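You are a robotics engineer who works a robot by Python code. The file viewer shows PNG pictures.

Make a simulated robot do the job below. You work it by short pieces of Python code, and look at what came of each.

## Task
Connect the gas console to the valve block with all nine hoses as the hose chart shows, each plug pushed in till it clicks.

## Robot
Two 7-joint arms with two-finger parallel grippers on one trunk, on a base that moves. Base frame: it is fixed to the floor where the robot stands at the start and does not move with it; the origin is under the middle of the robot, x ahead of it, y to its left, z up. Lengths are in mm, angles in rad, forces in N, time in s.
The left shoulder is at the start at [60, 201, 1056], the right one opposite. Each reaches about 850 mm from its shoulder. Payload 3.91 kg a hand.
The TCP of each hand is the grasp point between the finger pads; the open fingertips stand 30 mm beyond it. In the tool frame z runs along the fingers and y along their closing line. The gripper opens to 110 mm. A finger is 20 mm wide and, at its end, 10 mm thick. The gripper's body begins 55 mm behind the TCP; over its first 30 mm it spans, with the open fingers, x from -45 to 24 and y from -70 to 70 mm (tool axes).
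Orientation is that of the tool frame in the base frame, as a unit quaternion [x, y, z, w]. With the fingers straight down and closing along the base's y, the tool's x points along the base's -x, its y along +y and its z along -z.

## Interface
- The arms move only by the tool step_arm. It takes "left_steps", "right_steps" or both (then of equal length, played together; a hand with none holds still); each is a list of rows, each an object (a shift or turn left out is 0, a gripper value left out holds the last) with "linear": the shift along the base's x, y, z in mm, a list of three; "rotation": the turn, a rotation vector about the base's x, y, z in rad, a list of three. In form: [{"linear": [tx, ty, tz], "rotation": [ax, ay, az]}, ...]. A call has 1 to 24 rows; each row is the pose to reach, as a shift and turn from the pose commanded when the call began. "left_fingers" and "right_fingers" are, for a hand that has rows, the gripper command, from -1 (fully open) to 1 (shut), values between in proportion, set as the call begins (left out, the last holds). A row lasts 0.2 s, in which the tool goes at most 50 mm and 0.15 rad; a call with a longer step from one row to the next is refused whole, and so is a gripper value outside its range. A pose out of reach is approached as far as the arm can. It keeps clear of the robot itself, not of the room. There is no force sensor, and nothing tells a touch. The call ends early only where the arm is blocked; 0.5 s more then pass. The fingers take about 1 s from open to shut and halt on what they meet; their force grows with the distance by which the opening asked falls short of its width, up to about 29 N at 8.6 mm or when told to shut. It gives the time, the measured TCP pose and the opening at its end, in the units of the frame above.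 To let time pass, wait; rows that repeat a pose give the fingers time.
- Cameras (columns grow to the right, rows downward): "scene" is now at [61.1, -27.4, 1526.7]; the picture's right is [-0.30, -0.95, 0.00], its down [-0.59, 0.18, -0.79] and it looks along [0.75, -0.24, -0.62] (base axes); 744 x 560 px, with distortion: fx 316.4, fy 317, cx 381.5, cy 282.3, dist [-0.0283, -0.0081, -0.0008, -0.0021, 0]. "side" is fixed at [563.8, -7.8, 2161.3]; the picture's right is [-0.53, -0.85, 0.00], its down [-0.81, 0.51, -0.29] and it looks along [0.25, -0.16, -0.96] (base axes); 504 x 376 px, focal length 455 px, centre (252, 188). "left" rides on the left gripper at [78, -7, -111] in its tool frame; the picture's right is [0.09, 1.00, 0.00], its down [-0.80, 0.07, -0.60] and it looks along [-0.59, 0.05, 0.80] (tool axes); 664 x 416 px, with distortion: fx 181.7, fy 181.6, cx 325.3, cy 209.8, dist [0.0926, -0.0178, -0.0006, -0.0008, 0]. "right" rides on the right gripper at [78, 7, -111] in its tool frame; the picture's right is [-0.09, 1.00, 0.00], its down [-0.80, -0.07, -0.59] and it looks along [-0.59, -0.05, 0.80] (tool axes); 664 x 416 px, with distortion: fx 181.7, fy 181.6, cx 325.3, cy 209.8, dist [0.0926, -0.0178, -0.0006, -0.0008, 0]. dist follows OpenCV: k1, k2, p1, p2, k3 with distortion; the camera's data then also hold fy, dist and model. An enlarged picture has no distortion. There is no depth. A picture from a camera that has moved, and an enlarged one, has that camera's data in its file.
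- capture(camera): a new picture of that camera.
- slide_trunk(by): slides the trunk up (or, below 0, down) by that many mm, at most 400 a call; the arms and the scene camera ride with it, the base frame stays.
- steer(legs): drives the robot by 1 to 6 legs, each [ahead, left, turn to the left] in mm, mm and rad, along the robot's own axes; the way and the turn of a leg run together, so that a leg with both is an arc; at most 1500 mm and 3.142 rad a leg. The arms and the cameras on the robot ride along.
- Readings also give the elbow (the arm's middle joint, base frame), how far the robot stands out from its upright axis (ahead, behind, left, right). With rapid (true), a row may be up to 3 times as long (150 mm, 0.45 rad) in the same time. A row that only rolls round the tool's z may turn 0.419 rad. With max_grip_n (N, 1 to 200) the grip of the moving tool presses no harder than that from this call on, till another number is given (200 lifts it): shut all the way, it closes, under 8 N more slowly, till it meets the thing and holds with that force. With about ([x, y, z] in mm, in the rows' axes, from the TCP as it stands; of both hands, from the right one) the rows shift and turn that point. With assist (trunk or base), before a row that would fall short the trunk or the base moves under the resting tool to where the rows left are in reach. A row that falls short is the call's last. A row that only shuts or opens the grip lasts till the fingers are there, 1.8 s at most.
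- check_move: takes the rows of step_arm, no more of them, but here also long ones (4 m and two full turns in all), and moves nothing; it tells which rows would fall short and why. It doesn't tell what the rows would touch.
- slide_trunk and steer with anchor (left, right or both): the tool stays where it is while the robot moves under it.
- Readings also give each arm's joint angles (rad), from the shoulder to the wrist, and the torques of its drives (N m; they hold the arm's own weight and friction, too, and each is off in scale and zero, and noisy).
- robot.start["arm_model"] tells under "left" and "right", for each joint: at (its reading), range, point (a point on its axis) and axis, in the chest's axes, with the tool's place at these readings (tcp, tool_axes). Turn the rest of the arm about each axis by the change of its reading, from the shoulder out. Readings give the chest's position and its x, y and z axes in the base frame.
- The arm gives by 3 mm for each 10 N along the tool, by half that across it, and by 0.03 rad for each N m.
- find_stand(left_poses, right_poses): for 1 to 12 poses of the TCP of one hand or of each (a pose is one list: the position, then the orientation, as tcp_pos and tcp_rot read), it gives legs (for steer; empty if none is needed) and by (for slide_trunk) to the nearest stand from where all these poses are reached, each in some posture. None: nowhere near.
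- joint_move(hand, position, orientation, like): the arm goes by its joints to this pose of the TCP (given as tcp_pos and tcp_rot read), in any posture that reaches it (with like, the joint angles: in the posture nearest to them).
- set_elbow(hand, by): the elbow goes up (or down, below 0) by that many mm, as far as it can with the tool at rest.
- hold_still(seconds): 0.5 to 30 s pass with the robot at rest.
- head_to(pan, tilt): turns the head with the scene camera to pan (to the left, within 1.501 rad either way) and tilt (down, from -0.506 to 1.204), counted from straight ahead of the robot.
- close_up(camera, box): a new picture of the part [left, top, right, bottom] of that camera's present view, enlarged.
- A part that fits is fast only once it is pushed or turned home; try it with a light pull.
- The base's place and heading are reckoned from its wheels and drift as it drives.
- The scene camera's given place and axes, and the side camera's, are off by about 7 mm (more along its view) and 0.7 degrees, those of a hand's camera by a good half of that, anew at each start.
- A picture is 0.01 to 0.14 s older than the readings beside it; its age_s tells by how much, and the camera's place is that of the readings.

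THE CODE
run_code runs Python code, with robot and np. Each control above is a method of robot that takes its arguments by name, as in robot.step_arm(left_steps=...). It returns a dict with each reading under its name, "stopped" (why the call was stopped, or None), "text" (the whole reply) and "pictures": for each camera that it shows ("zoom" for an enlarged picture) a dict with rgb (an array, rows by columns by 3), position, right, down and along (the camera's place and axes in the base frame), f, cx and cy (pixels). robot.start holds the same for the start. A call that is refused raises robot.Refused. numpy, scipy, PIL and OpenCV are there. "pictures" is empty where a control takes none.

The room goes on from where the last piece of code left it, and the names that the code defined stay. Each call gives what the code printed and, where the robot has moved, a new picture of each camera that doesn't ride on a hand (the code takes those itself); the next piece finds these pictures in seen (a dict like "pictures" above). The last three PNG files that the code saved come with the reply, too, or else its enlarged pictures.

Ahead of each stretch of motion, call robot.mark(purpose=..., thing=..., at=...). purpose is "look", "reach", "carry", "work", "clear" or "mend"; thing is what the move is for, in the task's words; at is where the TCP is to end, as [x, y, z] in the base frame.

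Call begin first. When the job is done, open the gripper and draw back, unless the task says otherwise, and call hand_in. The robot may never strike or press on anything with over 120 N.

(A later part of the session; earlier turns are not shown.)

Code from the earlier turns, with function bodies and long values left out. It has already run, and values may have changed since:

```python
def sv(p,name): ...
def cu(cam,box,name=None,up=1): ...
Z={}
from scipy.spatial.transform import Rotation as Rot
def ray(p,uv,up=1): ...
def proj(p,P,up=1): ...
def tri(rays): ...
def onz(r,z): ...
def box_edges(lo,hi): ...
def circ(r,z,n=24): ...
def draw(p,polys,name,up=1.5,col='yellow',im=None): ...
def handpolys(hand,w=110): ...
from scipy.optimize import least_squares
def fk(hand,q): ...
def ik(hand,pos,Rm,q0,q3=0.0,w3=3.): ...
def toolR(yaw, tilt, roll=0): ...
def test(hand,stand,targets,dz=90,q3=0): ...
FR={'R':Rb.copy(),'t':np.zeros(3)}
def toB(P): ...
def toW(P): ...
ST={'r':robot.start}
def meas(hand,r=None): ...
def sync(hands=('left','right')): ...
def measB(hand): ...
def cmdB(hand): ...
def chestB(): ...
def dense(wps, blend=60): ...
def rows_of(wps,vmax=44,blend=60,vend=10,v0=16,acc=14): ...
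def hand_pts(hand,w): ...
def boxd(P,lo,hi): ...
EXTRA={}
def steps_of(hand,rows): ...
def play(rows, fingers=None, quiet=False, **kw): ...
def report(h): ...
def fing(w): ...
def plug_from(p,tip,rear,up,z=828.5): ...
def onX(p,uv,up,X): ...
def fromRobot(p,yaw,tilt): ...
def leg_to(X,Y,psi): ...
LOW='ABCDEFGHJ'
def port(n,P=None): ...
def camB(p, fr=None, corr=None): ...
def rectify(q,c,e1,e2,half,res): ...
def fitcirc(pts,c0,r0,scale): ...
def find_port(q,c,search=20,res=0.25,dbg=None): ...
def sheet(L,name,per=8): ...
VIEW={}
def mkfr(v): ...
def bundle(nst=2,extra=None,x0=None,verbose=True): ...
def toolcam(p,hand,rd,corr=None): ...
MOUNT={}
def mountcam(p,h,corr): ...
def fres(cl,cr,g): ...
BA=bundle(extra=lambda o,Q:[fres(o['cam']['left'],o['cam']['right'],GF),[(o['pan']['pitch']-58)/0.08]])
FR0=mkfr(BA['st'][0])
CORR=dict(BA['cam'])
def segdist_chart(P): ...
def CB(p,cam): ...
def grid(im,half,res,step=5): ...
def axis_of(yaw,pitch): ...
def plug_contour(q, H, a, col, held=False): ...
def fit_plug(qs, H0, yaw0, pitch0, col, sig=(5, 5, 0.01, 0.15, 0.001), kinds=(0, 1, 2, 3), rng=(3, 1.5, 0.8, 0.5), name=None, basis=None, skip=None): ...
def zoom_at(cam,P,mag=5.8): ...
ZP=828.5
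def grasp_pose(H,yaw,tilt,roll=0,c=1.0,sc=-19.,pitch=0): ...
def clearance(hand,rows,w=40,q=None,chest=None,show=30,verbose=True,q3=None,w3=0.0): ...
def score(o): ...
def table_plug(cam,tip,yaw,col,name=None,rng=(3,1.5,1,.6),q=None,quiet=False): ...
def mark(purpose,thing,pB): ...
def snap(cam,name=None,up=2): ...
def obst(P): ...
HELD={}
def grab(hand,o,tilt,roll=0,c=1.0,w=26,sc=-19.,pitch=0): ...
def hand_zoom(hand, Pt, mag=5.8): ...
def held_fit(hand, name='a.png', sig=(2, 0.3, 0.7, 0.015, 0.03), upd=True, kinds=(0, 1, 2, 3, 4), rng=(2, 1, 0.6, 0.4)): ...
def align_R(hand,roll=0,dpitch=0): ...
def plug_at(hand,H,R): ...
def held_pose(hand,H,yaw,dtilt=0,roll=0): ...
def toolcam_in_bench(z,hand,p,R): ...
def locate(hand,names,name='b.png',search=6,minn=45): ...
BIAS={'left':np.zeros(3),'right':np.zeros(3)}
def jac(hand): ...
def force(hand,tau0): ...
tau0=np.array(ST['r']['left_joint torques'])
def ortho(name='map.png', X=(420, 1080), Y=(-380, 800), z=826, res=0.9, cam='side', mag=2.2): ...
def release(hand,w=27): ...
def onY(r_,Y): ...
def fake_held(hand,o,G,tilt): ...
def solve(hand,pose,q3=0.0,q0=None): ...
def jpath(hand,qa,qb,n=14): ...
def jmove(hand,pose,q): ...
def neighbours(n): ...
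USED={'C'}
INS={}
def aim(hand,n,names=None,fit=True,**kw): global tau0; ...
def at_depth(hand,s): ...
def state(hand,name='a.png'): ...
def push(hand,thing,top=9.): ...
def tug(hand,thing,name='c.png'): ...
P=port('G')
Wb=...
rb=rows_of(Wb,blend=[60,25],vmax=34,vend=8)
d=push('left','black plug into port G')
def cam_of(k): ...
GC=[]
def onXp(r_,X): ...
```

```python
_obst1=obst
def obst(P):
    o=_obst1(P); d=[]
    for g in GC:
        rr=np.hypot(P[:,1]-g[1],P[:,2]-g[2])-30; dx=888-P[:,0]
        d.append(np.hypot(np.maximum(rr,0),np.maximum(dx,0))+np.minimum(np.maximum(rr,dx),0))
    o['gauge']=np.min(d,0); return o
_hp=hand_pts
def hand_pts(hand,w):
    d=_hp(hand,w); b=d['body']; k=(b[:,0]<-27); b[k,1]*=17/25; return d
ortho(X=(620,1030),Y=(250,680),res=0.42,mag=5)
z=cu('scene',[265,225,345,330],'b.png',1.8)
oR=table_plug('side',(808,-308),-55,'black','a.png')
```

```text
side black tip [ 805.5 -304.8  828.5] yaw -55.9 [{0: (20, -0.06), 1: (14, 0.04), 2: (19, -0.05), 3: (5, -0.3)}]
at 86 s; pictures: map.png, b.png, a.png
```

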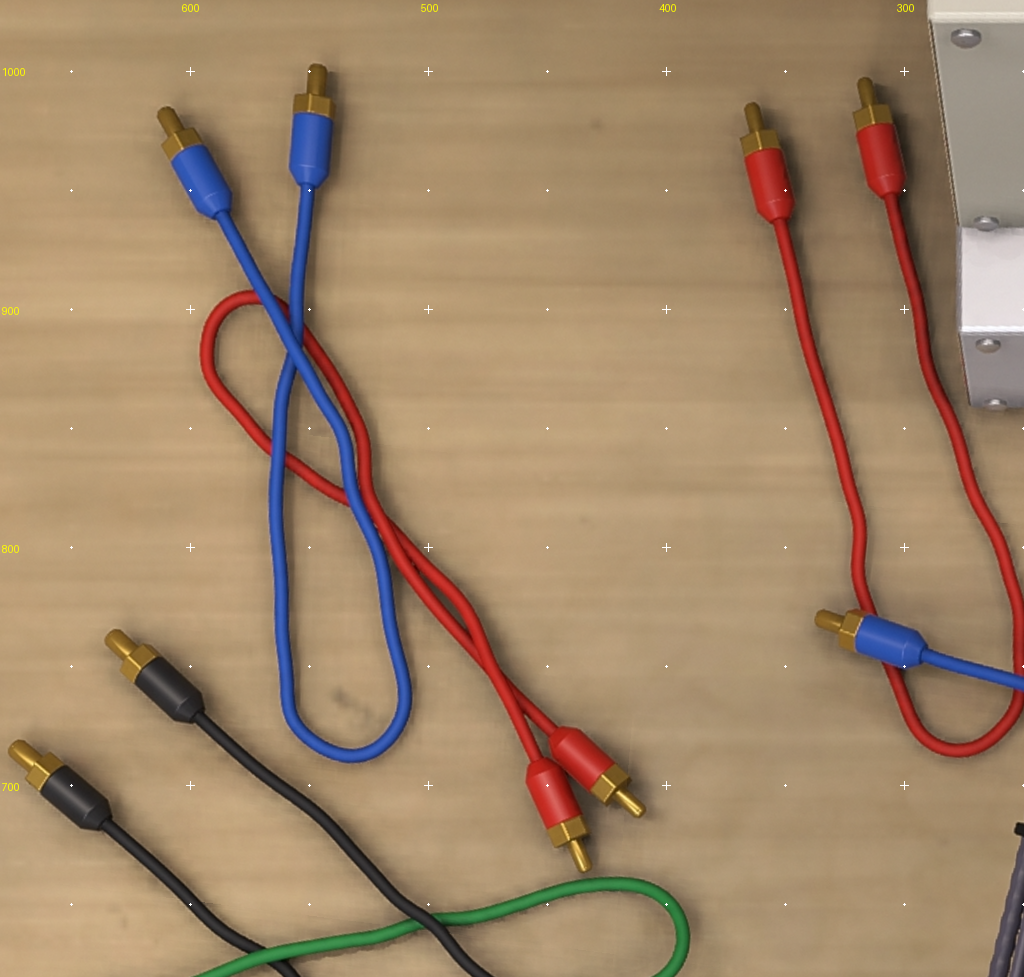

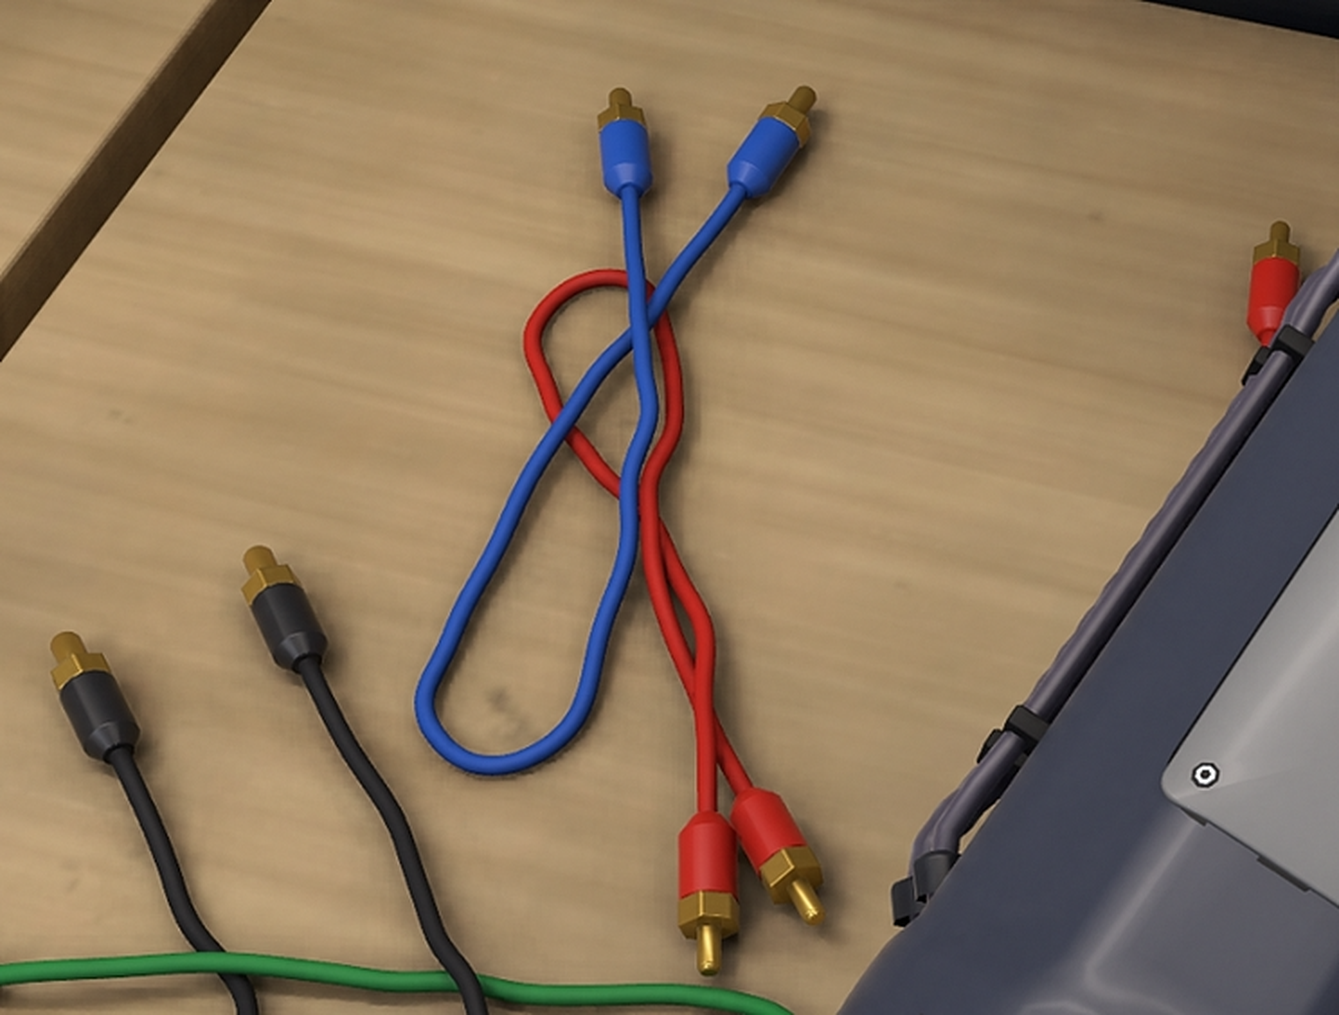

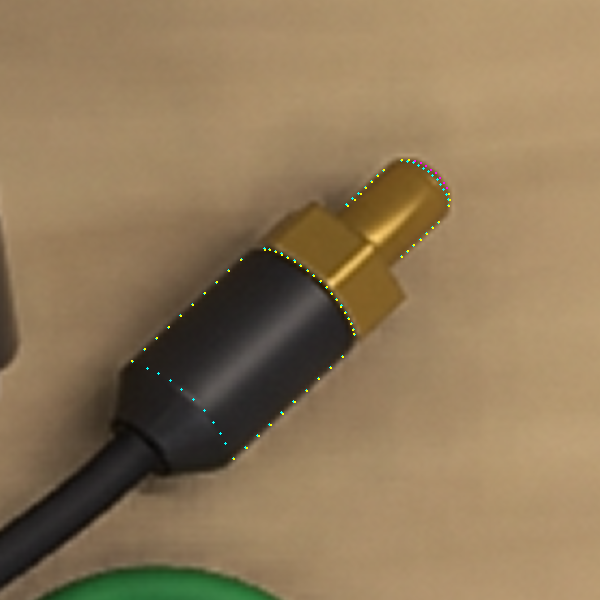

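```python
def armcloud(hand,pose,q,w=30):
    c,Rc=chestB(); pts=fk(hand,q)[2]@Rc.T+c; p,R=pose; HP=hand_pts(hand,w)
    A=[np.c_[p+v[::3]@R.T,np.zeros(len(v[::3]))] for v in HP.values()]
    A.append(np.c_[pts[3]+np.linspace(0,1,12)[:,None]*(pts[5]-pts[3]),np.full(12,50.)]); A.append(np.c_[pts[1]+np.linspace(0,1,10)[:,None]*(pts[3]-pts[1]),np.full(10,65.)])
    return np.vstack(A)
def interarm(rl,ql,rr,qr):
    from scipy.spatial.distance import cdist
    n=max(len(rl),len(rr)); out=[]
    for i in range(n):
        a=armcloud('left',rl[min(i,len(rl)-1)],ql[min(i,len(rl)-1)]); b=armcloud('right',rr[min(i,len(rr)-1)],qr[min(i,len(rr)-1)])
        out.append((cdist(a[:,:3],b[:,:3])-a[:,3:]-b[:,3]).min())
    print('arms apart min %.0f at %d'%(min(out),int(np.argmin(out))))
oL=table_plug('side',(985,364),13,'red')
GL=grasp_pose(oL['H'],oL['yaw'],28,sc=-20); preL=(GL[0]+[-12,4,55],GL[1]); c=cmdB('left')
WL=[(c[0]+[2.5,0,0],c[1]),(c[0]+[-4,0,45],toolR(0,15)),(np.array([815,60,985.]),toolR(0,10)),(np.array([815,370,985.]),toolR(10,22)),preL]
rl=rows_of(WL,blend=[20,80,70]); ql=clearance('left',rl+[GL],30,show=35)
GR=grasp_pose(oR['H'],oR['yaw'],25,sc=-20); preR=(GR[0]+[-4,4,55],GR[1])
WR=[cmdB('right'),(np.array([620,-400,1060.]),toolR(30,12)),(np.array([770,-330,980.]),toolR(-45,18)),preR]
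rr=rows_of(WR,blend=[100,40],vmax=48); qr=clearance('right',rr+[GR],30,show=35); interarm(rl,ql,rr,qr)
```

```text
side red tip [985.3 364.6 828.5] yaw 13.7 [{0: (20, 0.04), 1: (14, 0.07), 2: (19, -0.03), 3: (13, -0.2)}]
18 rows; {'fing-valve': (12, 0), 'fing-table': (1, 17), 'fing-G': (6, 0), 'body-console': (10, 17), 'body-valve': (8, 17), 'wrist-console': (26, 17), 'wrist-valve': (28, 17), 'cam-chart': (25, 9), 'fore-console': (30, 17)} | q_end [ 1.08  1.14  0.88  1.47 -1.89  0.8   1.16] elbow [ 624.6  486.9 1184.5] min|q6| 0.80 max dq 0.14
25 rows; {'fing-table': (1, 24), 'body-valve': (31, 24), 'fore-chart': (-15, 24)} | q_end [-0.61  1.39 -0.83  1.39  0.32  0.37  0.72] elbow [ 559.4  -73.3 1266.7] min|q6| 0.37 max dq 0.19
arms apart min 227 at 23
at 86 s; pictures: 275_zoom.png
```

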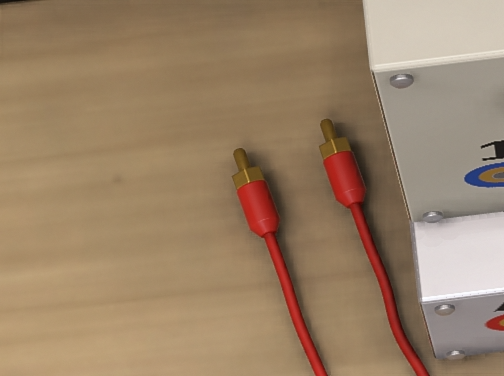

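```python
def jcheck(hand,qa,qb,w=30,show=35):
    c,Rc=chestB(); HP=hand_pts(hand,w); worst={}
    for i,s in enumerate(np.linspace(0,1,25)):
        p,R,pts=fk(hand,qa+(qb-qa)*s); p=Rc@p+c; R=Rc@R; pts=pts@Rc.T+c
        parts={k:(p+v@R.T,0) for k,v in HP.items()}
        parts['fore']=(pts[3]+np.linspace(0,1,24)[:,None]*(pts[5]-pts[3]),47); parts['upper']=(pts[1]+np.linspace(0,1,10)[:,None]*(pts[3]-pts[1]),65)
        for k,(P,rad) in parts.items():
            for o,d in obst(P).items():
                m=d.min()-rad
                if m<worst.get((k,o),(1e9,))[0]: worst[(k,o)]=(m,i)
    print('joint path',{a+'-'+b:(round(float(v[0])),v[1]) for (a,b),v in worst.items() if v[0]<show}); print(np.array([p for p,R in jpath(hand,qa,qb,9)]).T)
EXTRA['nextcard']=([850,-800,820],[1050,-450,1030])
preR=(GR[0]+[-4,-2,70],GR[1]); qa=np.array(ST['r']['right_joint angles'])
for q3 in (0.4,0.8):
    qp,e=solve('right',preR,q3,q0=[0.3,1.1,q3,1.4,-0.6,0.6,1.2]); print(np.round(qp,2).tolist(),e); jcheck('right',qa,qp)
    qs=clearance('right',rows_of([preR,GR]),30,q=qp,show=45)
    fake_held('right',oR,GR,25); P=port('9')
    W=[GR,(GR[0]+[0,-5,70],GR[1]),held_pose('right',(845,-265,990),-15,0,8),held_pose('right',P-[24,0,0],0,0,10),held_pose('right',P,0,0,10)]
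    qs=clearance('right',rows_of(W)[1:],16,q=qs[-1],show=35)
GL=grasp_pose(oL['H'],oL['yaw']-3,24,-2,sc=-20); preL=(GL[0]+[-12,8,55],GL[1])
WL[-1]=preL; rl=rows_of(WL,blend=[20,80,70]); ql=clearance('left',rl+[GL],30,show=35)
```

```text
[0.09, 1.06, 0.4, 1.45, -1.45, 0.95, 1.72] 3.492580500058079e-12
joint path {'cam-chart': (24, 21), 'fore-chart': (19, 24)}
[[ 427.6  457.3  494.6  538.3  586.6  637.   687.1  734.5  777.1]
 [-360.5 -377.3 -388.8 -392.9 -388.  -373.1 -348.1 -313.6 -270.7]
 [1089.  1070.4 1051.6 1031.9 1011.3  989.7  967.4  945.   922.7]]
4 rows; {'fing-table': (1, 3), 'body-valve': (31, 3), 'fore-chart': (-8, 3)} | q_end [ 0.09  1.21  0.34  1.39 -1.55  0.87  1.81] elbow [ 522.4 -299.5 1245.2] min|q6| 0.87 max dq 0.06
11 rows; {'fing-console': (8, 10), 'fing-gauge': (31, 10), 'body-console': (12, 10), 'body-gauge': (6, 10), 'wrist-console': (34, 10), 'wrist-gauge': (31, 10), 'cam-chart': (28, 5), 'fore-chart': (7, 0)} | q_end [ 0.29  1.15  0.89  1.08 -1.09  0.97  0.26] elbow [ 484.1 -349.8 1243.7] min|q6| 0.81 max dq 0.20
[0.32, 1.2, 0.8, 1.45, -1.73, 1.22, 1.72] 6.6928599134620855e-12
joint path {'cam-chart': (20, 21), 'fore-chart': (15, 24)}
[[ 427.6  454.1  489.9  533.7  582.9  634.5  685.6  733.7  777.1]
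 [-360.5 -374.  -383.3 -385.4 -378.3 -361.5 -336.2 -304.9 -270.7]
 [1089.  1067.9 1046.3 1023.7 1000.3  977.3  956.1  937.7  922.7]]
4 rows; {'fing-table': (1, 3), 'body-valve': (31, 3), 'fore-chart': (0, 2)} | q_end [ 0.32  1.34  0.73  1.39 -1.83  1.14  1.78] elbow [ 501.2 -350.1 1181.6] min|q6| 1.14 max dq 0.05
11 rows; {'fing-console': (8, 10), 'fing-gauge': (31, 10), 'body-console': (12, 10), 'body-gauge': (6, 10), 'wrist-console': (34, 10), 'wrist-gauge': (31, 10), 'cam-chart': (28, 5), 'fore-chart': (6, 0)} | q_end [ 0.36  1.27  1.16  1.08 -1.36  1.11  0.32] elbow [ 484.9 -363.8 1199.5] min|q6| 1.04 max dq 0.19
19 rows; {'fing-valve': (12, 0), 'fing-table': (1, 18), 'fing-G': (5, 0), 'body-console': (18, 18), 'body-valve': (17, 18), 'cam-chart': (25, 9)} | q_end [ 1.1   1.15  0.92  1.41 -1.72  0.79  0.94] elbow [ 621.1  490.8 1181.4] min|q6| 0.79 max dq 0.13
at 86 s; pictures: none, as the robot has not moved
```

```python
GR=grasp_pose(oR['H'],oR['yaw']-3,22,-5,sc=-20.5); preR=(GR[0]+[0,-4,55],GR[1])
via=(np.array([760,-365,985.]),toolR(-55,15,-5))
for q3 in (0.6,0.9):
    qp,e=solve('right',via,q3,q0=[0.3,1.1,q3,1.4,-1.4,1.0,1.7]); print(np.round(qp,2).tolist(),e); jcheck('right',qa,qp,show=60)
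    qs=clearance('right',rows_of([via,preR])+rows_of([preR,GR]),30,q=qp,show=45)
    fake_held('right',oR,GR,22); P=port('9')
    W=[GR,(GR[0]+[6,-8,70],GR[1]),held_pose('right',(845,-265,990),-15,0,10),held_pose('right',P-[24,0,0],0,0,14),held_pose('right',P,0,0,14)]
    qs=clearance('right',rows_of(W),16,q=qs[-1],show=35)
```

```text
[0.31, 0.99, 0.6, 1.24, -1.21, 1.19, 1.2] 5.908328885049286e-13
joint path {}
[[ 427.6  460.1  498.3  540.9  586.1  632.1  677.4  720.4  760.1]
 [-360.5 -378.5 -391.7 -399.4 -401.3 -397.7 -389.5 -378.2 -365. ]
 [1089.  1079.3 1068.5 1056.5 1043.5 1029.6 1015.3 1000.5  985. ]]
10 rows; {'fing-valve': (45, 5), 'fing-table': (1, 9), 'body-valve': (19, 7), 'fore-chart': (3, 9)} | q_end [ 0.11  1.27  0.44  1.26 -1.47  1.04  1.69] elbow [ 528.5 -300.6 1224.4] min|q6| 1.04 max dq 0.12
13 rows; {'fing-console': (7, 12), 'fing-gauge': (29, 12), 'fing-valve': (32, 4), 'fing-table': (16, 0), 'body-console': (7, 12), 'body-gauge': (12, 12), 'body-valve': (18, 0), 'wrist-console': (26, 12), 'wrist-gauge': (30, 12), 'cam-chart': (31, 7), 'fore-chart': (9, 0)} | q_end [ 0.3   1.21  0.99  0.98 -1.08  1.09  0.2 ] elbow [ 490.  -351.5 1223.6] min|q6| 0.93 max dq 0.18
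[0.44, 1.1, 0.9, 1.24, -1.45, 1.36, 1.24] 1.1453405277975114e-12
joint path {}
[[ 427.6  459.4  498.3  542.4  589.3  636.6  682.1  723.8  760.1]
 [-360.5 -376.  -387.  -392.4 -392.  -386.9 -379.  -370.9 -365. ]
 [1089.  1077.5 1064.9 1051.3 1037.3 1023.5 1010.5  998.   985. ]]
10 rows; {'fing-valve': (45, 5), 'fing-table': (1, 9), 'body-valve': (19, 7), 'fore-chart': (7, 9)} | q_end [ 0.26  1.37  0.73  1.26 -1.71  1.23  1.69] elbow [ 515.1 -333.9 1177.9] min|q6| 1.23 max dq 0.11
13 rows; {'fing-console': (7, 12), 'fing-gauge': (29, 12), 'fing-valve': (32, 4), 'fing-table': (16, 0), 'body-console': (7, 12), 'body-gauge': (12, 12), 'body-valve': (18, 0), 'wrist-console': (26, 12), 'wrist-gauge': (30, 12), 'cam-chart': (31, 7), 'fore-chart': (9, 0)} | q_end [ 0.35  1.3   1.2   0.98 -1.29  1.19  0.25] elbow [ 491.4 -359.2 1190.3] min|q6| 1.10 max dq 0.18
at 86 s; pictures: none, as the robot has not moved
```

```python
def chest_at(X,Y,psi): return np.array([X,Y,1143.8]),Rot.from_euler('z',psi,degrees=True).as_matrix()
def solve_at(hand,pose,q3,ch):
    c,Rc=ch; best=None
    for q0 in ([0,1.1,q3,1.4,-1.2,0.8,1.3],[0,1.1,q3,1.4,-0.8,0.8,-1.0]):
        q=np.array(q0,float)
        for i in range(3): q,e=ik(hand,Rc.T@(pose[0]-c),Rc.T@pose[1],q,q3,w3=20)
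        if best is None or e<best[1]-0.5: best=(q,e)
    return best
def probe(hand,pose,q3,ch,label):
    q,e=solve_at(hand,pose,q3,ch); c,Rc=ch; pts=fk(hand,q)[2]@Rc.T+c
    fa=pts[3]+np.linspace(0,1,24)[:,None]*(pts[5]-pts[3])
    print(f'  {label:8s} err {e:.0f} q',np.array2string(q,precision=2),'fore-chart %.0f'%(segdist_chart(fa).min()-47))
GR=grasp_pose(oR['H'],oR['yaw'],25,0,sc=-20)
for st in [(255,-20,-18),(265,0,0),(280,0,-10)]:
    ch=chest_at(*st); print(st)
    probe('right',GR,0.3,ch,'blk tail'); probe('right',grasp_pose([486,-264,ZP],176,25),0.2,ch,'greenR')
    probe('right',grasp_pose(port('J')-[24,0,0],0,20),0.2,ch,'J')
    probe('left',GL,0.3,ch,'redB'); probe('left',grasp_pose(port('7'),0,24),0.3,ch,'7'); probe('left',grasp_pose(port('H')-[24,0,0],0,20),0.3,ch,'H'); probe('left',grasp_pose(port('E')-[24,0,0],0,20),0.3,ch,'E')
    probe('left',grasp_pose([753,622,ZP],49,24),0.3,ch,'blkB'); probe('left',grasp_pose([972,604,ZP],25,24),0.1,ch,'blueA'); probe('left',grasp_pose(port('A')-[24,0,0],0,20),0.5,ch,'A')
```

```text
(255, -20, -18)
  blk tail err 0 q [-0.09  1.26  0.3   1.4  -1.49  0.93  1.99] fore-chart 4
  greenR   err 0 q [ 0.09  1.02  0.2   1.93 -0.76  0.88 -2.55] fore-chart 38
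  J        err 0 q [-0.12  1.1   0.2   1.42 -1.    0.56  0.67] fore-chart 42
  redB     err 0 q [ 0.88  0.98  0.3   1.21 -0.83  0.44  0.32] fore-chart 109
  7        err 0 q [-0.11  0.91  0.3   1.38 -1.1   0.91  1.25] fore-chart 131
  H        err 0 q [-0.18  1.16  0.3   1.4  -1.26  0.84  1.54] fore-chart 32
  E        err 0 q [ 0.18  0.89  0.3   1.81 -1.5   0.66  1.57] fore-chart 33
  blkB     err 0 q [ 1.4   0.82  0.3   1.37 -0.93  0.32  0.66] fore-chart 224
  blueA    err 0 q [ 1.    1.39  0.1   0.1  -0.18  0.95 -0.28] fore-chart 93
  A        err 0 q [ 0.91  0.69  0.5   1.91 -1.52  0.48  1.03] fore-chart 27
(265, 0, 0)
  blk tail err 0 q [ 0.3   1.02  0.3   1.73 -1.67  0.88  2.21] fore-chart 13
  greenR   err 0 q [ 0.53  0.82  0.2   2.17 -0.93  0.75 -2.48] fore-chart 38
  J        err 0 q [ 0.27  0.84  0.2   1.74 -1.25  0.44  0.91] fore-chart 45
  redB     err 0 q [ 0.45  1.18  0.3   1.03 -0.92  0.56  0.42] fore-chart 106
  7        err 0 q [-0.47  1.2   0.3   1.01 -0.99  1.    1.07] fore-chart 122
  H        err 0 q [-0.54  1.42  0.3   1.03 -1.07  0.91  1.29] fore-chart 23
  E        err 0 q [-0.2   1.12  0.3   1.54 -1.32  0.72  1.38] fore-chart 29
  blkB     err 0 q [ 0.96  0.9   0.3   1.38 -1.26  0.45  1.01] fore-chart 244
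  blueA    err 9 q [ 0.6   1.52  0.1   0.03 -0.33  0.96 -0.16] fore-chart 115
  A        err 0 q [ 0.46  0.91  0.5   1.75 -1.48  0.63  1.02] fore-chart 24
(280, 0, -10)
  blk tail err 0 q [ 0.11  1.12  0.3   1.64 -1.62  0.89  2.15] fore-chart 11
  greenR   err 0 q [ 0.32  0.9   0.2   2.1  -0.89  0.79 -2.49] fore-chart 38
  J        err 0 q [ 0.08  0.94  0.2   1.66 -1.19  0.47  0.84] fore-chart 44
  redB     err 0 q [ 0.7   1.02  0.3   1.27 -1.01  0.44  0.53] fore-chart 122
  7        err 0 q [-0.31  1.03  0.3   1.28 -1.07  0.95  1.24] fore-chart 130
  H        err 0 q [-0.38  1.27  0.3   1.28 -1.19  0.87  1.5 ] fore-chart 31
  E        err 0 q [-0.03  0.99  0.3   1.75 -1.46  0.69  1.59] fore-chart 33
  blkB     err 0 q [ 1.23  0.8   0.3   1.5  -1.25  0.33  1.  ] fore-chart 239
  blueA    err 0 q [ 0.85  1.24  0.1   0.52 -0.3   0.74 -0.14] fore-chart 151
  A        err 0 q [ 0.69  0.76  0.5   1.93 -1.6   0.55  1.17] fore-chart 28
at 86 s; pictures: none, as the robot has not moved
```

```python
def turned(o,yaw):
    o2=dict(o); g=o['H']-19*o['a']; a=axis_of(np.radians(yaw),0); o2.update(H=g+19*a,a=a,yaw=yaw); return o2
oR2=turned(oR,-73)
GR=grasp_pose(oR2['H'],oR2['yaw'],22,-4,sc=-20); preR=(GR[0]+[2,-4,55],GR[1])
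via=(np.array([760,-365,985.]),toolR(-65,15,-4))
for q3 in (0.3,0.6,0.9):
    qp,e=solve('right',via,q3,q0=[0.3,1.1,q3,1.4,-1.4,1.0,1.7]); print(np.round(qp,2).tolist(),e)
    qs=clearance('right',rows_of([via,preR])+rows_of([preR,GR]),30,q=qp,show=45)
    fake_held('right',oR2,GR,22); P=port('9')
    W=[GR,(GR[0]+[6,-12,75],GR[1]),held_pose('right',(845,-270,990),-25,0,10),held_pose('right',P-[24,0,0],0,0,14),held_pose('right',P,0,0,14)]
    qs=clearance('right',rows_of(W),16,q=qs[-1],show=30)
```

```text
[0.14, 0.94, 0.3, 1.21, -0.97, 1.1, 1.28] 2.006021068247211e-12
10 rows; {'fing-valve': (44, 5), 'fing-table': (1, 9), 'body-valve': (13, 7), 'wrist-valve': (40, 9), 'fore-chart': (7, 9)} | q_end [-0.07  1.27  0.14  1.18 -1.14  0.97  1.81] elbow [ 547.1 -249.9 1247.3] min|q6| 0.97 max dq 0.13
14 rows; {'fing-console': (7, 13), 'fing-gauge': (29, 13), 'fing-table': (17, 0), 'body-console': (7, 13), 'body-gauge': (12, 13), 'body-valve': (12, 0), 'wrist-console': (26, 13), 'fore-chart': (16, 0)} | q_end [ 0.24  1.14  0.79  0.98 -0.88  1.01  0.14] elbow [ 490.8 -339.3 1250.1] min|q6| 0.80 max dq 0.19
[0.29, 1.0, 0.6, 1.21, -1.21, 1.23, 1.36] 6.789532926481353e-13
10 rows; {'fing-valve': (44, 5), 'fing-table': (1, 9), 'body-valve': (13, 7), 'wrist-valve': (40, 9), 'fore-chart': (7, 9)} | q_end [ 0.09  1.31  0.44  1.18 -1.41  1.13  1.86] elbow [ 536.2 -291.5 1216. ] min|q6| 1.13 max dq 0.13
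14 rows; {'fing-console': (7, 13), 'fing-gauge': (29, 13), 'fing-table': (17, 0), 'body-console': (7, 13), 'body-gauge': (12, 13), 'body-valve': (12, 0), 'wrist-console': (26, 13), 'fore-chart': (14, 0)} | q_end [ 0.3   1.22  1.    0.98 -1.09  1.09  0.2 ] elbow [ 490.2 -352.1 1221.4] min|q6| 0.93 max dq 0.19
[0.42, 1.11, 0.9, 1.21, -1.44, 1.39, 1.4] 1.276718424012223e-12
10 rows; {'fing-valve': (44, 5), 'fing-table': (1, 9), 'body-valve': (13, 7), 'wrist-valve': (40, 9), 'fore-chart': (9, 9)} | q_end [ 0.23  1.4   0.73  1.18 -1.66  1.31  1.87] elbow [ 524.1 -322.6 1172.2] min|q6| 1.31 max dq 0.12
14 rows; {'fing-console': (7, 13), 'fing-gauge': (29, 13), 'fing-table': (17, 0), 'body-console': (7, 13), 'body-gauge': (12, 13), 'body-valve': (12, 0), 'wrist-console': (26, 13), 'fore-chart': (13, 0)} | q_end [ 0.35  1.31  1.21  0.98 -1.3   1.19  0.25] elbow [ 491.6 -359.3 1188.7] min|q6| 1.10 max dq 0.19
at 86 s; pictures: none, as the robot has not moved
```

```python
GRa=grasp_pose(oR['H'],oR['yaw'],25,-3,sc=-20); o3=turned(oR,-65); GRb=grasp_pose(o3['H'],o3['yaw'],24,-4,sc=-20)
for st in [(254,86,20),(300,20,0),(290,30,12),(310,30,-8)]:
    ch=chest_at(*st); print(st)
    for q3 in (0.0,0.5): probe('right',GRa,q3,ch,'tail a'); probe('right',GRb,q3,ch,'tail b')
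    probe('left',GL,0.3,ch,'redB'); probe('left',grasp_pose(port('7'),0,24),0.3,ch,'7'); probe('left',grasp_pose(port('H')-[24,0,0],0,20),0.3,ch,'H'); probe('left',grasp_pose([972,604,ZP],25,24),0.1,ch,'blueA')
z=cu('side',[190,300,400,376],'a.png',2); z=cu('scene',[220,390,600,560],'b.png',1.5)
```

```text
(254, 86, 20)
  tail a   err 0 q [ 0.68  0.76 -0.    1.84 -1.67  0.54  2.14] fore-chart 15
  tail b   err 0 q [ 0.66  0.78 -0.    1.78 -1.46  0.61  2.09] fore-chart 29
  tail a   err 0 q [ 1.06  0.83  0.5   1.84 -1.82  0.83  2.06] fore-chart 11
  tail b   err 0 q [ 1.02  0.85  0.5   1.78 -1.68  0.91  2.09] fore-chart 22
  redB     err 0 q [-0.12  1.59  0.3   0.49 -0.81  0.8   0.33] fore-chart 87
  7        err 35 q [-0.98  1.77  0.3   0.03 -0.75  1.25  0.68] fore-chart 58
  H        err 34 q [-1.07  1.94  0.3   0.03 -0.72  1.17  0.82] fore-chart -30
  blueA    err 35 q [ 0.1   1.69  0.1   0.03 -0.48  0.92  0.06] fore-chart 170
(300, 20, 0)
  tail a   err 0 q [ 0.12  0.95 -0.    1.83 -1.57  0.69  2.24] fore-chart 19
  tail b   err 0 q [ 0.1   0.97 -0.    1.75 -1.39  0.75  2.22] fore-chart 32
  tail a   err 0 q [ 0.5   1.04  0.5   1.83 -1.79  1.05  2.19] fore-chart 23
  tail b   err 0 q [ 0.47  1.05  0.5   1.75 -1.67  1.1   2.24] fore-chart 34
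  redB     err 0 q [ 0.47  1.1   0.3   1.25 -1.11  0.49  0.65] fore-chart 129
  7        err 0 q [-0.52  1.17  0.3   1.11 -1.01  0.99  1.18] fore-chart 128
  H        err 0 q [-0.6   1.41  0.3   1.1  -1.09  0.91  1.4 ] fore-chart 28
  blueA    err 0 q [ 0.63  1.26  0.1   0.6  -0.42  0.7  -0.02] fore-chart 179
(290, 30, 12)
  tail a   err 0 q [ 0.39  0.83 -0.    1.93 -1.7   0.65  2.33] fore-chart 22
  tail b   err 0 q [ 0.37  0.85 -0.    1.87 -1.5   0.7   2.3 ] fore-chart 36
  tail a   err 0 q [ 0.78  0.91  0.5   1.93 -1.84  0.98  2.24] fore-chart 23
  tail b   err 0 q [ 0.75  0.92  0.5   1.87 -1.71  1.03  2.28] fore-chart 35
  redB     err 0 q [ 0.18  1.3   0.3   0.97 -0.98  0.6   0.5 ] fore-chart 112
  7        err 0 q [-0.74  1.39  0.3   0.74 -0.89  1.08  0.96] fore-chart 111
  H        err 0 q [-0.82  1.59  0.3   0.76 -0.93  0.98  1.15] fore-chart 12
  blueA    err 6 q [ 0.34  1.61  0.1   0.03 -0.4   0.97 -0.08] fore-chart 135
(310, 30, -8)
  tail a   err 0 q [-0.01  1.02 -0.    1.75 -1.51  0.69  2.16] fore-chart 15
  tail b   err 0 q [-0.03  1.04 -0.    1.68 -1.34  0.76  2.15] fore-chart 28
  tail a   err 0 q [ 0.37  1.1   0.5   1.75 -1.77  1.06  2.13] fore-chart 19
  tail b   err 0 q [ 0.34  1.12  0.5   1.68 -1.65  1.12  2.18] fore-chart 29
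  redB     err 0 q [ 0.64  0.98  0.3   1.42 -1.25  0.41  0.82] fore-chart 141
  7        err 0 q [-0.42  1.07  0.3   1.26 -1.06  0.97  1.31] fore-chart 131
  H        err 0 q [-0.49  1.32  0.3   1.24 -1.16  0.9   1.54] fore-chart 32
  blueA    err 0 q [ 0.81  1.1   0.1   0.86 -0.41  0.56 -0.  ] fore-chart 205
at 86 s; pictures: a.png, b.png
```

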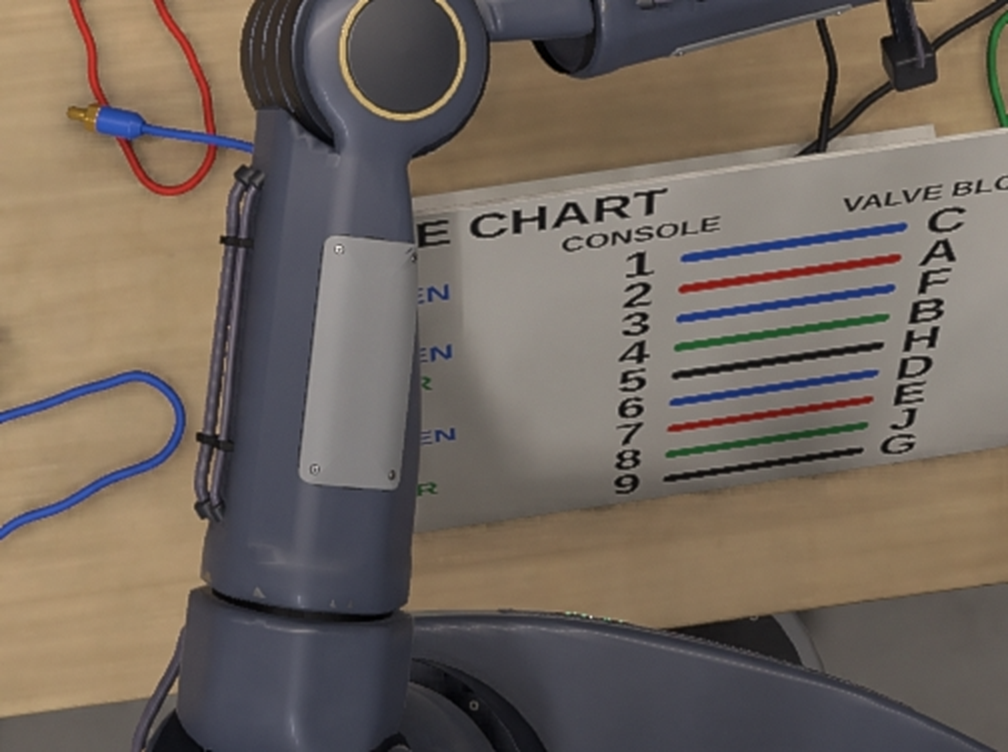

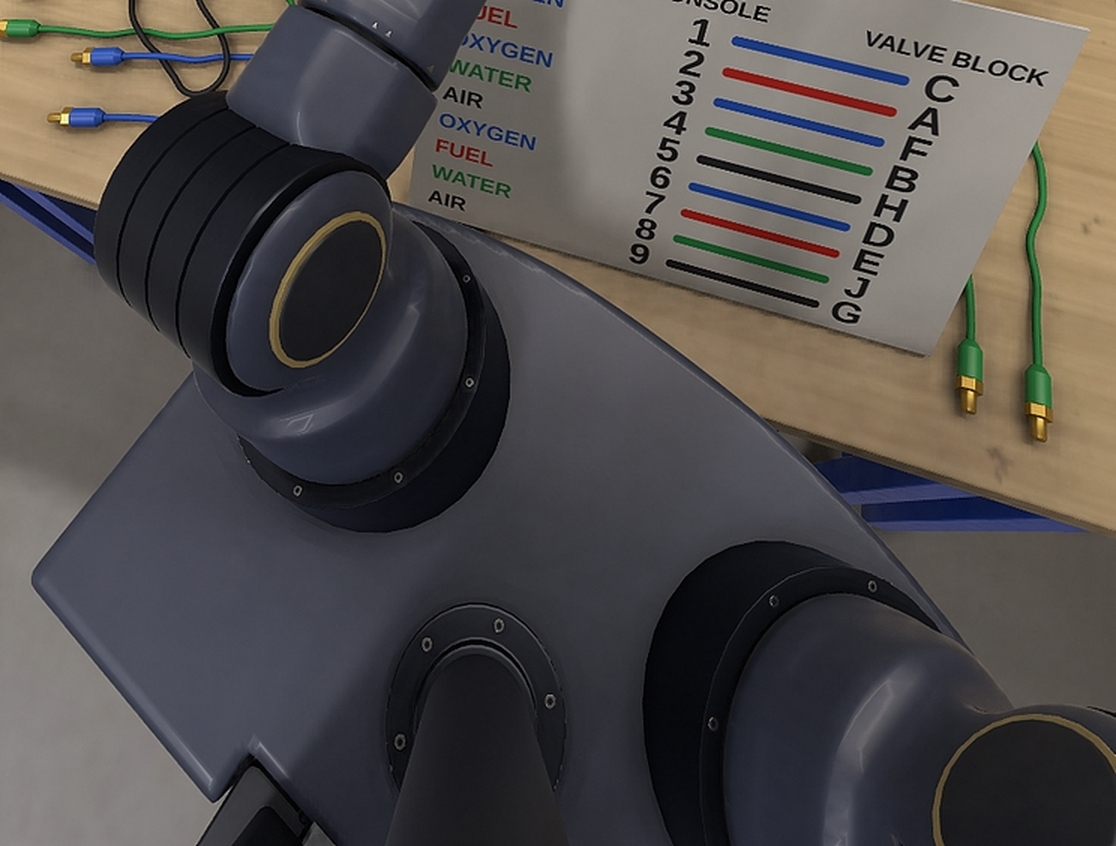

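```python
zs=cu('side',[190,300,400,376]); zc=cu('scene',[220,390,600,560])
c_,Rc_=chestB()
def inrobot(r_): return (r_[0]-np.r_[c_[:2],0])@Rc_, r_[1]@Rc_
print('LED',onY(inrobot(ray(CB(zs,'side'),(595,615),2)),0))
for z in (940,970,1000):
    print(z,'side',[onz(inrobot(ray(CB(zs,'side'),uv,2)),z)[:2] for uv in [(420,610),(600,622),(780,662),(950,745)]])
    print(z,'scene',[onz(inrobot(ray(CB(zc,'scene'),uv,1.5)),z)[:2] for uv in [(420,210),(560,275),(680,362),(800,462),(960,630),(33,580),(195,372)]])
q=camB(Z['r2'],{'R':np.eye(3),'t':np.zeros(3)},CORR['right'])
for uv in [(700,580),(600,612),(500,662)]:
    print(uv,[onXp(ray(q,uv,2),x) for x in (90,120,150,170)])
z=cu('right',[265,180,425,260],'a.png',2)
```

```text
LED [169.    0.  480.1]
940 side [array([157. , 150.8]), array([171.8,  57.4]), array([173. , -37.7]), array([ 152.3, -129.6])]
940 scene [array([152.8, 184.8]), array([175.1,  80.4]), array([176.4, -10.8]), array([171.4, -95.4]), array([ 150.4, -198.9]), array([-141. ,  239.4]), array([-12.9, 240.9])]
970 side [array([157.8, 152.5]), array([172.3,  61.5]), array([173.4, -31.3]), array([ 153.3, -121. ])]
970 scene [array([147. , 178.4]), array([168.2,  78.9]), array([169.5,  -8.1]), array([164.7, -88.9]), array([ 144.7, -187.6]), array([-133.4,  230.5]), array([-11.1, 231.9])]
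1000 side [array([158.6, 154.2]), array([172.7,  65.5]), array([173.8, -25. ]), array([ 154.2, -112.3])]
1000 scene [array([141.2, 172.1]), array([161.4,  77.3]), array([162.6,  -5.5]), array([158. , -82.4]), array([ 139. , -176.3]), array([-125.7,  221.7]), array([ -9.3, 223. ])]
(700, 580) [array([  90. , -197.7,  861. ]), array([ 120. , -222.9,  893.4]), array([ 150. , -248.1,  925.8]), array([ 170. , -264.9,  947.4])]
(600, 612) [array([  90. , -105.9,  828.6]), array([ 120. , -140.5,  864.3]), array([ 150. , -175.2,  900. ]), array([ 170. , -198.3,  923.9])]
(500, 662) [array([ 90. ,  17.4, 803. ]), array([120. , -30. , 841.4]), array([150. , -77.4, 879.7]), array([ 170. , -108.9,  905.3])]
at 86 s; pictures: a.png
```

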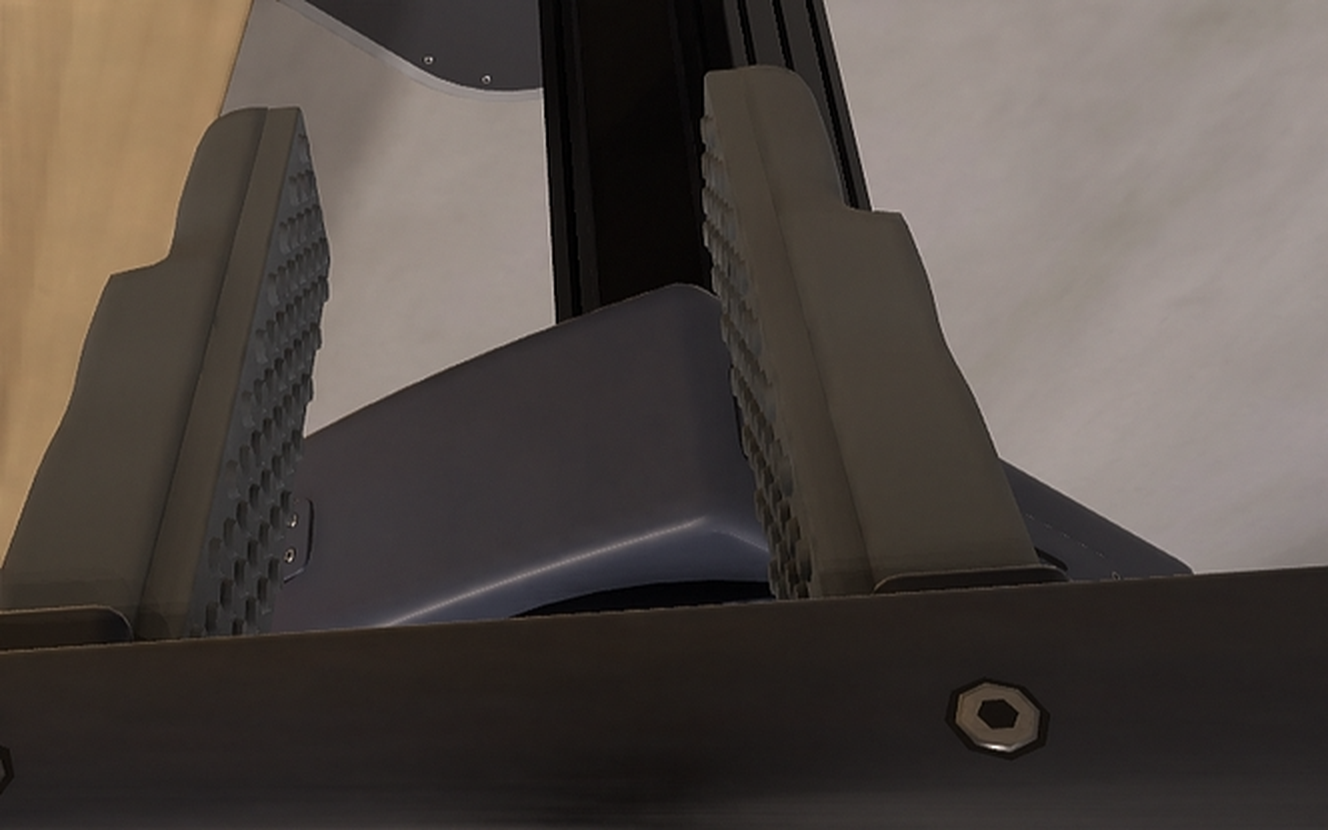

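```python
q=camB(Z['g3'],FR0,CORR['right']); print('leg',[onXp(ray(q,uv,2),485) for uv in [(655,228),(500,238),(300,262)]])
c=cmdB('left')
WL=[(c[0]+[2.5,0,0],c[1]),(c[0]+[-4,0,45],toolR(0,15)),(np.array([818,40,985.]),toolR(0,10)),(np.array([822,270,990.]),toolR(-8,12))]
rl=rows_of(WL,blend=[20,80],vend=16); ql=clearance('left',rl,30,show=30)
mark('clear','black plug in port G',WL[-1][0]); release('left',30)
r=play({'left':rl})
# sweep of the left hand during the base move
c0,R0=chestB(); p,R=cmdB('left')
for s in (0.33,0.66,1):
    ch=chest_at(c0[0]+(300-c0[0])*s,c0[1]+(20-c0[1])*s,np.degrees(np.arctan2(R0[1,0],R0[0,0]))*(1-s)); T=ch[1]@R0.T
    pp=ch[0]+T@(p-c0); print(pp,end=' '); clearance('left',[(pp,T@R)],30,chest=ch,show=60)
```

```text
leg [array([ 485. , -361.4, -108.9]), array([ 485. , -384.6,  351.7]), array([ 485. , -380.7,  626.6])]
12 rows; {'fing-valve': (12, 0), 'fing-G': (5, 0)} | q_end [ 1.17  0.82  1.21  1.83 -1.35  1.11  0.73] elbow [ 576.3  493.8 1282.7] min|q6| 1.11 max dq 0.14
left t 90.7 tcpB [822.5 269.6 991.1] err [ 0.5 -0.4  1.1] roterr(mrad) [-1.7  5.   1.1] w 30.1 q [ 1.16  0.82  1.21  1.82 -1.34  1.12  0.73] elbowB [ 574.5  495.6 1281.9] chest z 1144.5
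[810.2 311.5 990. ] 1 rows; {'fing-valve': (46, 0)} | q_end [ 1.16  0.83  1.2   1.82 -1.35  1.12  0.74] elbow [ 540.7  507.1 1281.3] min|q6| 1.12 max dq 0.00
[791.2 349.9 990. ] 1 rows; {} | q_end [ 1.16  0.83  1.2   1.82 -1.35  1.12  0.74] elbow [ 501.2  513.5 1281.3] min|q6| 1.12 max dq 0.00
[764.8 385.2 990. ] 1 rows; {} | q_end [ 1.16  0.83  1.2   1.82 -1.35  1.12  0.74] elbow [ 457.6  513.7 1281.3] min|q6| 1.12 max dq 0.00
at 91 s; pictures: scene, side
```

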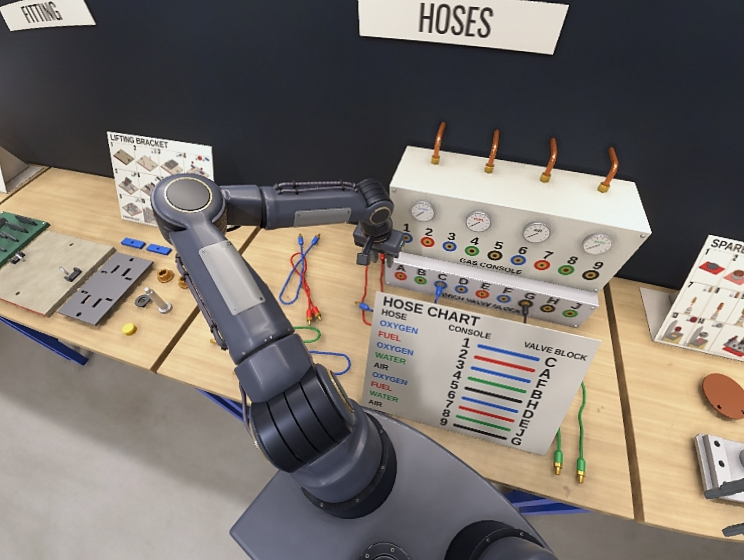

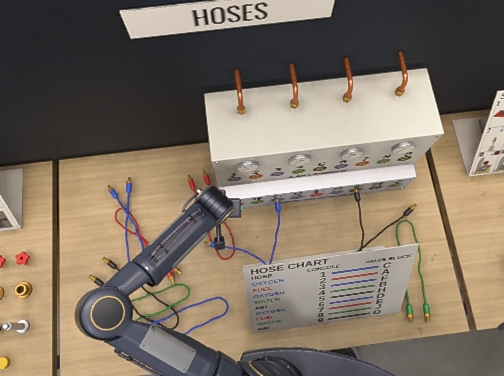

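```python
def relocate(names='123456789ABDEFHJ',search=20,upd=True):
    full=CB(robot.capture(camera='scene')['pictures']['scene'],'scene'); obs=[]
    for grp in ('123ABC','456DEF','789GHJ'):
        uv=proj(full,[port(n) for n in grp]); m=uv.mean(0); w,h=66,50
        z=cu('scene',[int(m[0]-w),int(m[1]-h),int(m[0]+w),int(m[1]+h)])
        for n in grp:
            if n in names:
                d=find_port(CB(z,'scene'),port(n),search=search)
                if d and d['n']>115: obs.append((n,z,d))
    def fr(x): return {'R':FR['R']@Rot.from_euler('z',x[2]*1e-3).as_matrix(),'t':FR['t']+FR['R']@(np.array([x[0],x[1],0])+np.array([880,0,0])-Rot.from_euler('z',x[2]*1e-3).apply([880,0,0]))}
    def f(x):
        return np.r_[np.concatenate([(proj(camB(z,fr(x),CORR['scene']+np.r_[x[3:6],x[6:]*1e-3]),port(n))[0]-d['uv'])/0.35 for n,z,d in obs]),x[:3]/30,x[3:6]/0.7,x[6:]/1.5]
    s=least_squares(f,np.zeros(9),loss='soft_l1'); print('relocate',[n for n,_,_ in obs],s.x,'cost %.1f'%s.cost)
    if upd: FR.update(fr(s.x))
    return s.x
relocate(search=8,upd=False)
lg=leg_to(298,22,0); print(lg)
mark('reach','black air hose, free plug',GR[0])
r=robot.steer(legs=[lg]); ST['r']=r; sync(); print(r['stopped'],r['robot x, y, heading'])
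x=relocate(search=24); x=relocate(search=6,upd=False); print(chestB()[0],np.degrees(np.arctan2(chestB()[1][1,0],chestB()[1][0,0]))); report('left'); report('right')
```

```text
relocate ['2', '3', 'A', 'B', '4', '5', '6', 'D', 'E', 'F', '7', '8', '9', 'H', 'J'] [-0.2 -0.  -1.3 -0.  -0.1 -0.1  0.3 -0.6  0.5] cost 0.9
[47.36050395387997, -51.47926451930074, 0.3443851976194228]
None [278.8, -96.7, -0.424]
relocate ['1', '2', '3', 'A', 'B', '4', '5', '6', 'D', 'E', 'F', '7', '8', '9', 'H', 'J'] [ -1.5  -6.4 -11.7  -0.   -0.   -0.   -0.1  -0.4   0.3] cost 1.3
relocate ['1', '2', '3', 'A', 'B', '4', '5', '6', 'D', 'E', 'F', '7', '8', '9', 'H', 'J'] [ 0.2 -0.1  0.2 -0.   0.   0.   0.1 -0.3  0.2] cost 1.0
[ 300.6   25.4 1143.9] 0.052254825602673825
left t 92.3 tcpB [765.5 391.5 990.4] err [0. 0. 0.] roterr(mrad) [0. 0. 0.] w 30.1 q [ 1.16  0.82  1.21  1.82 -1.34  1.12  0.73] elbowB [ 456.2  522.7 1279.6] chest z 1143.9
right t 92.3 tcpB [ 606.4 -333.7 1090. ] err [0. 0. 0.] roterr(mrad) [0. 0. 0.] w 40.1 q [ 0.34  0.1  -0.11  1.92 -0.23  1.23 -2.69] elbowB [ 389.4 -301.3 1454.6] chest z 1143.9
at 92 s; pictures: scene, side, 294_zoom.png, 295_zoom.png, 296_zoom.png
```

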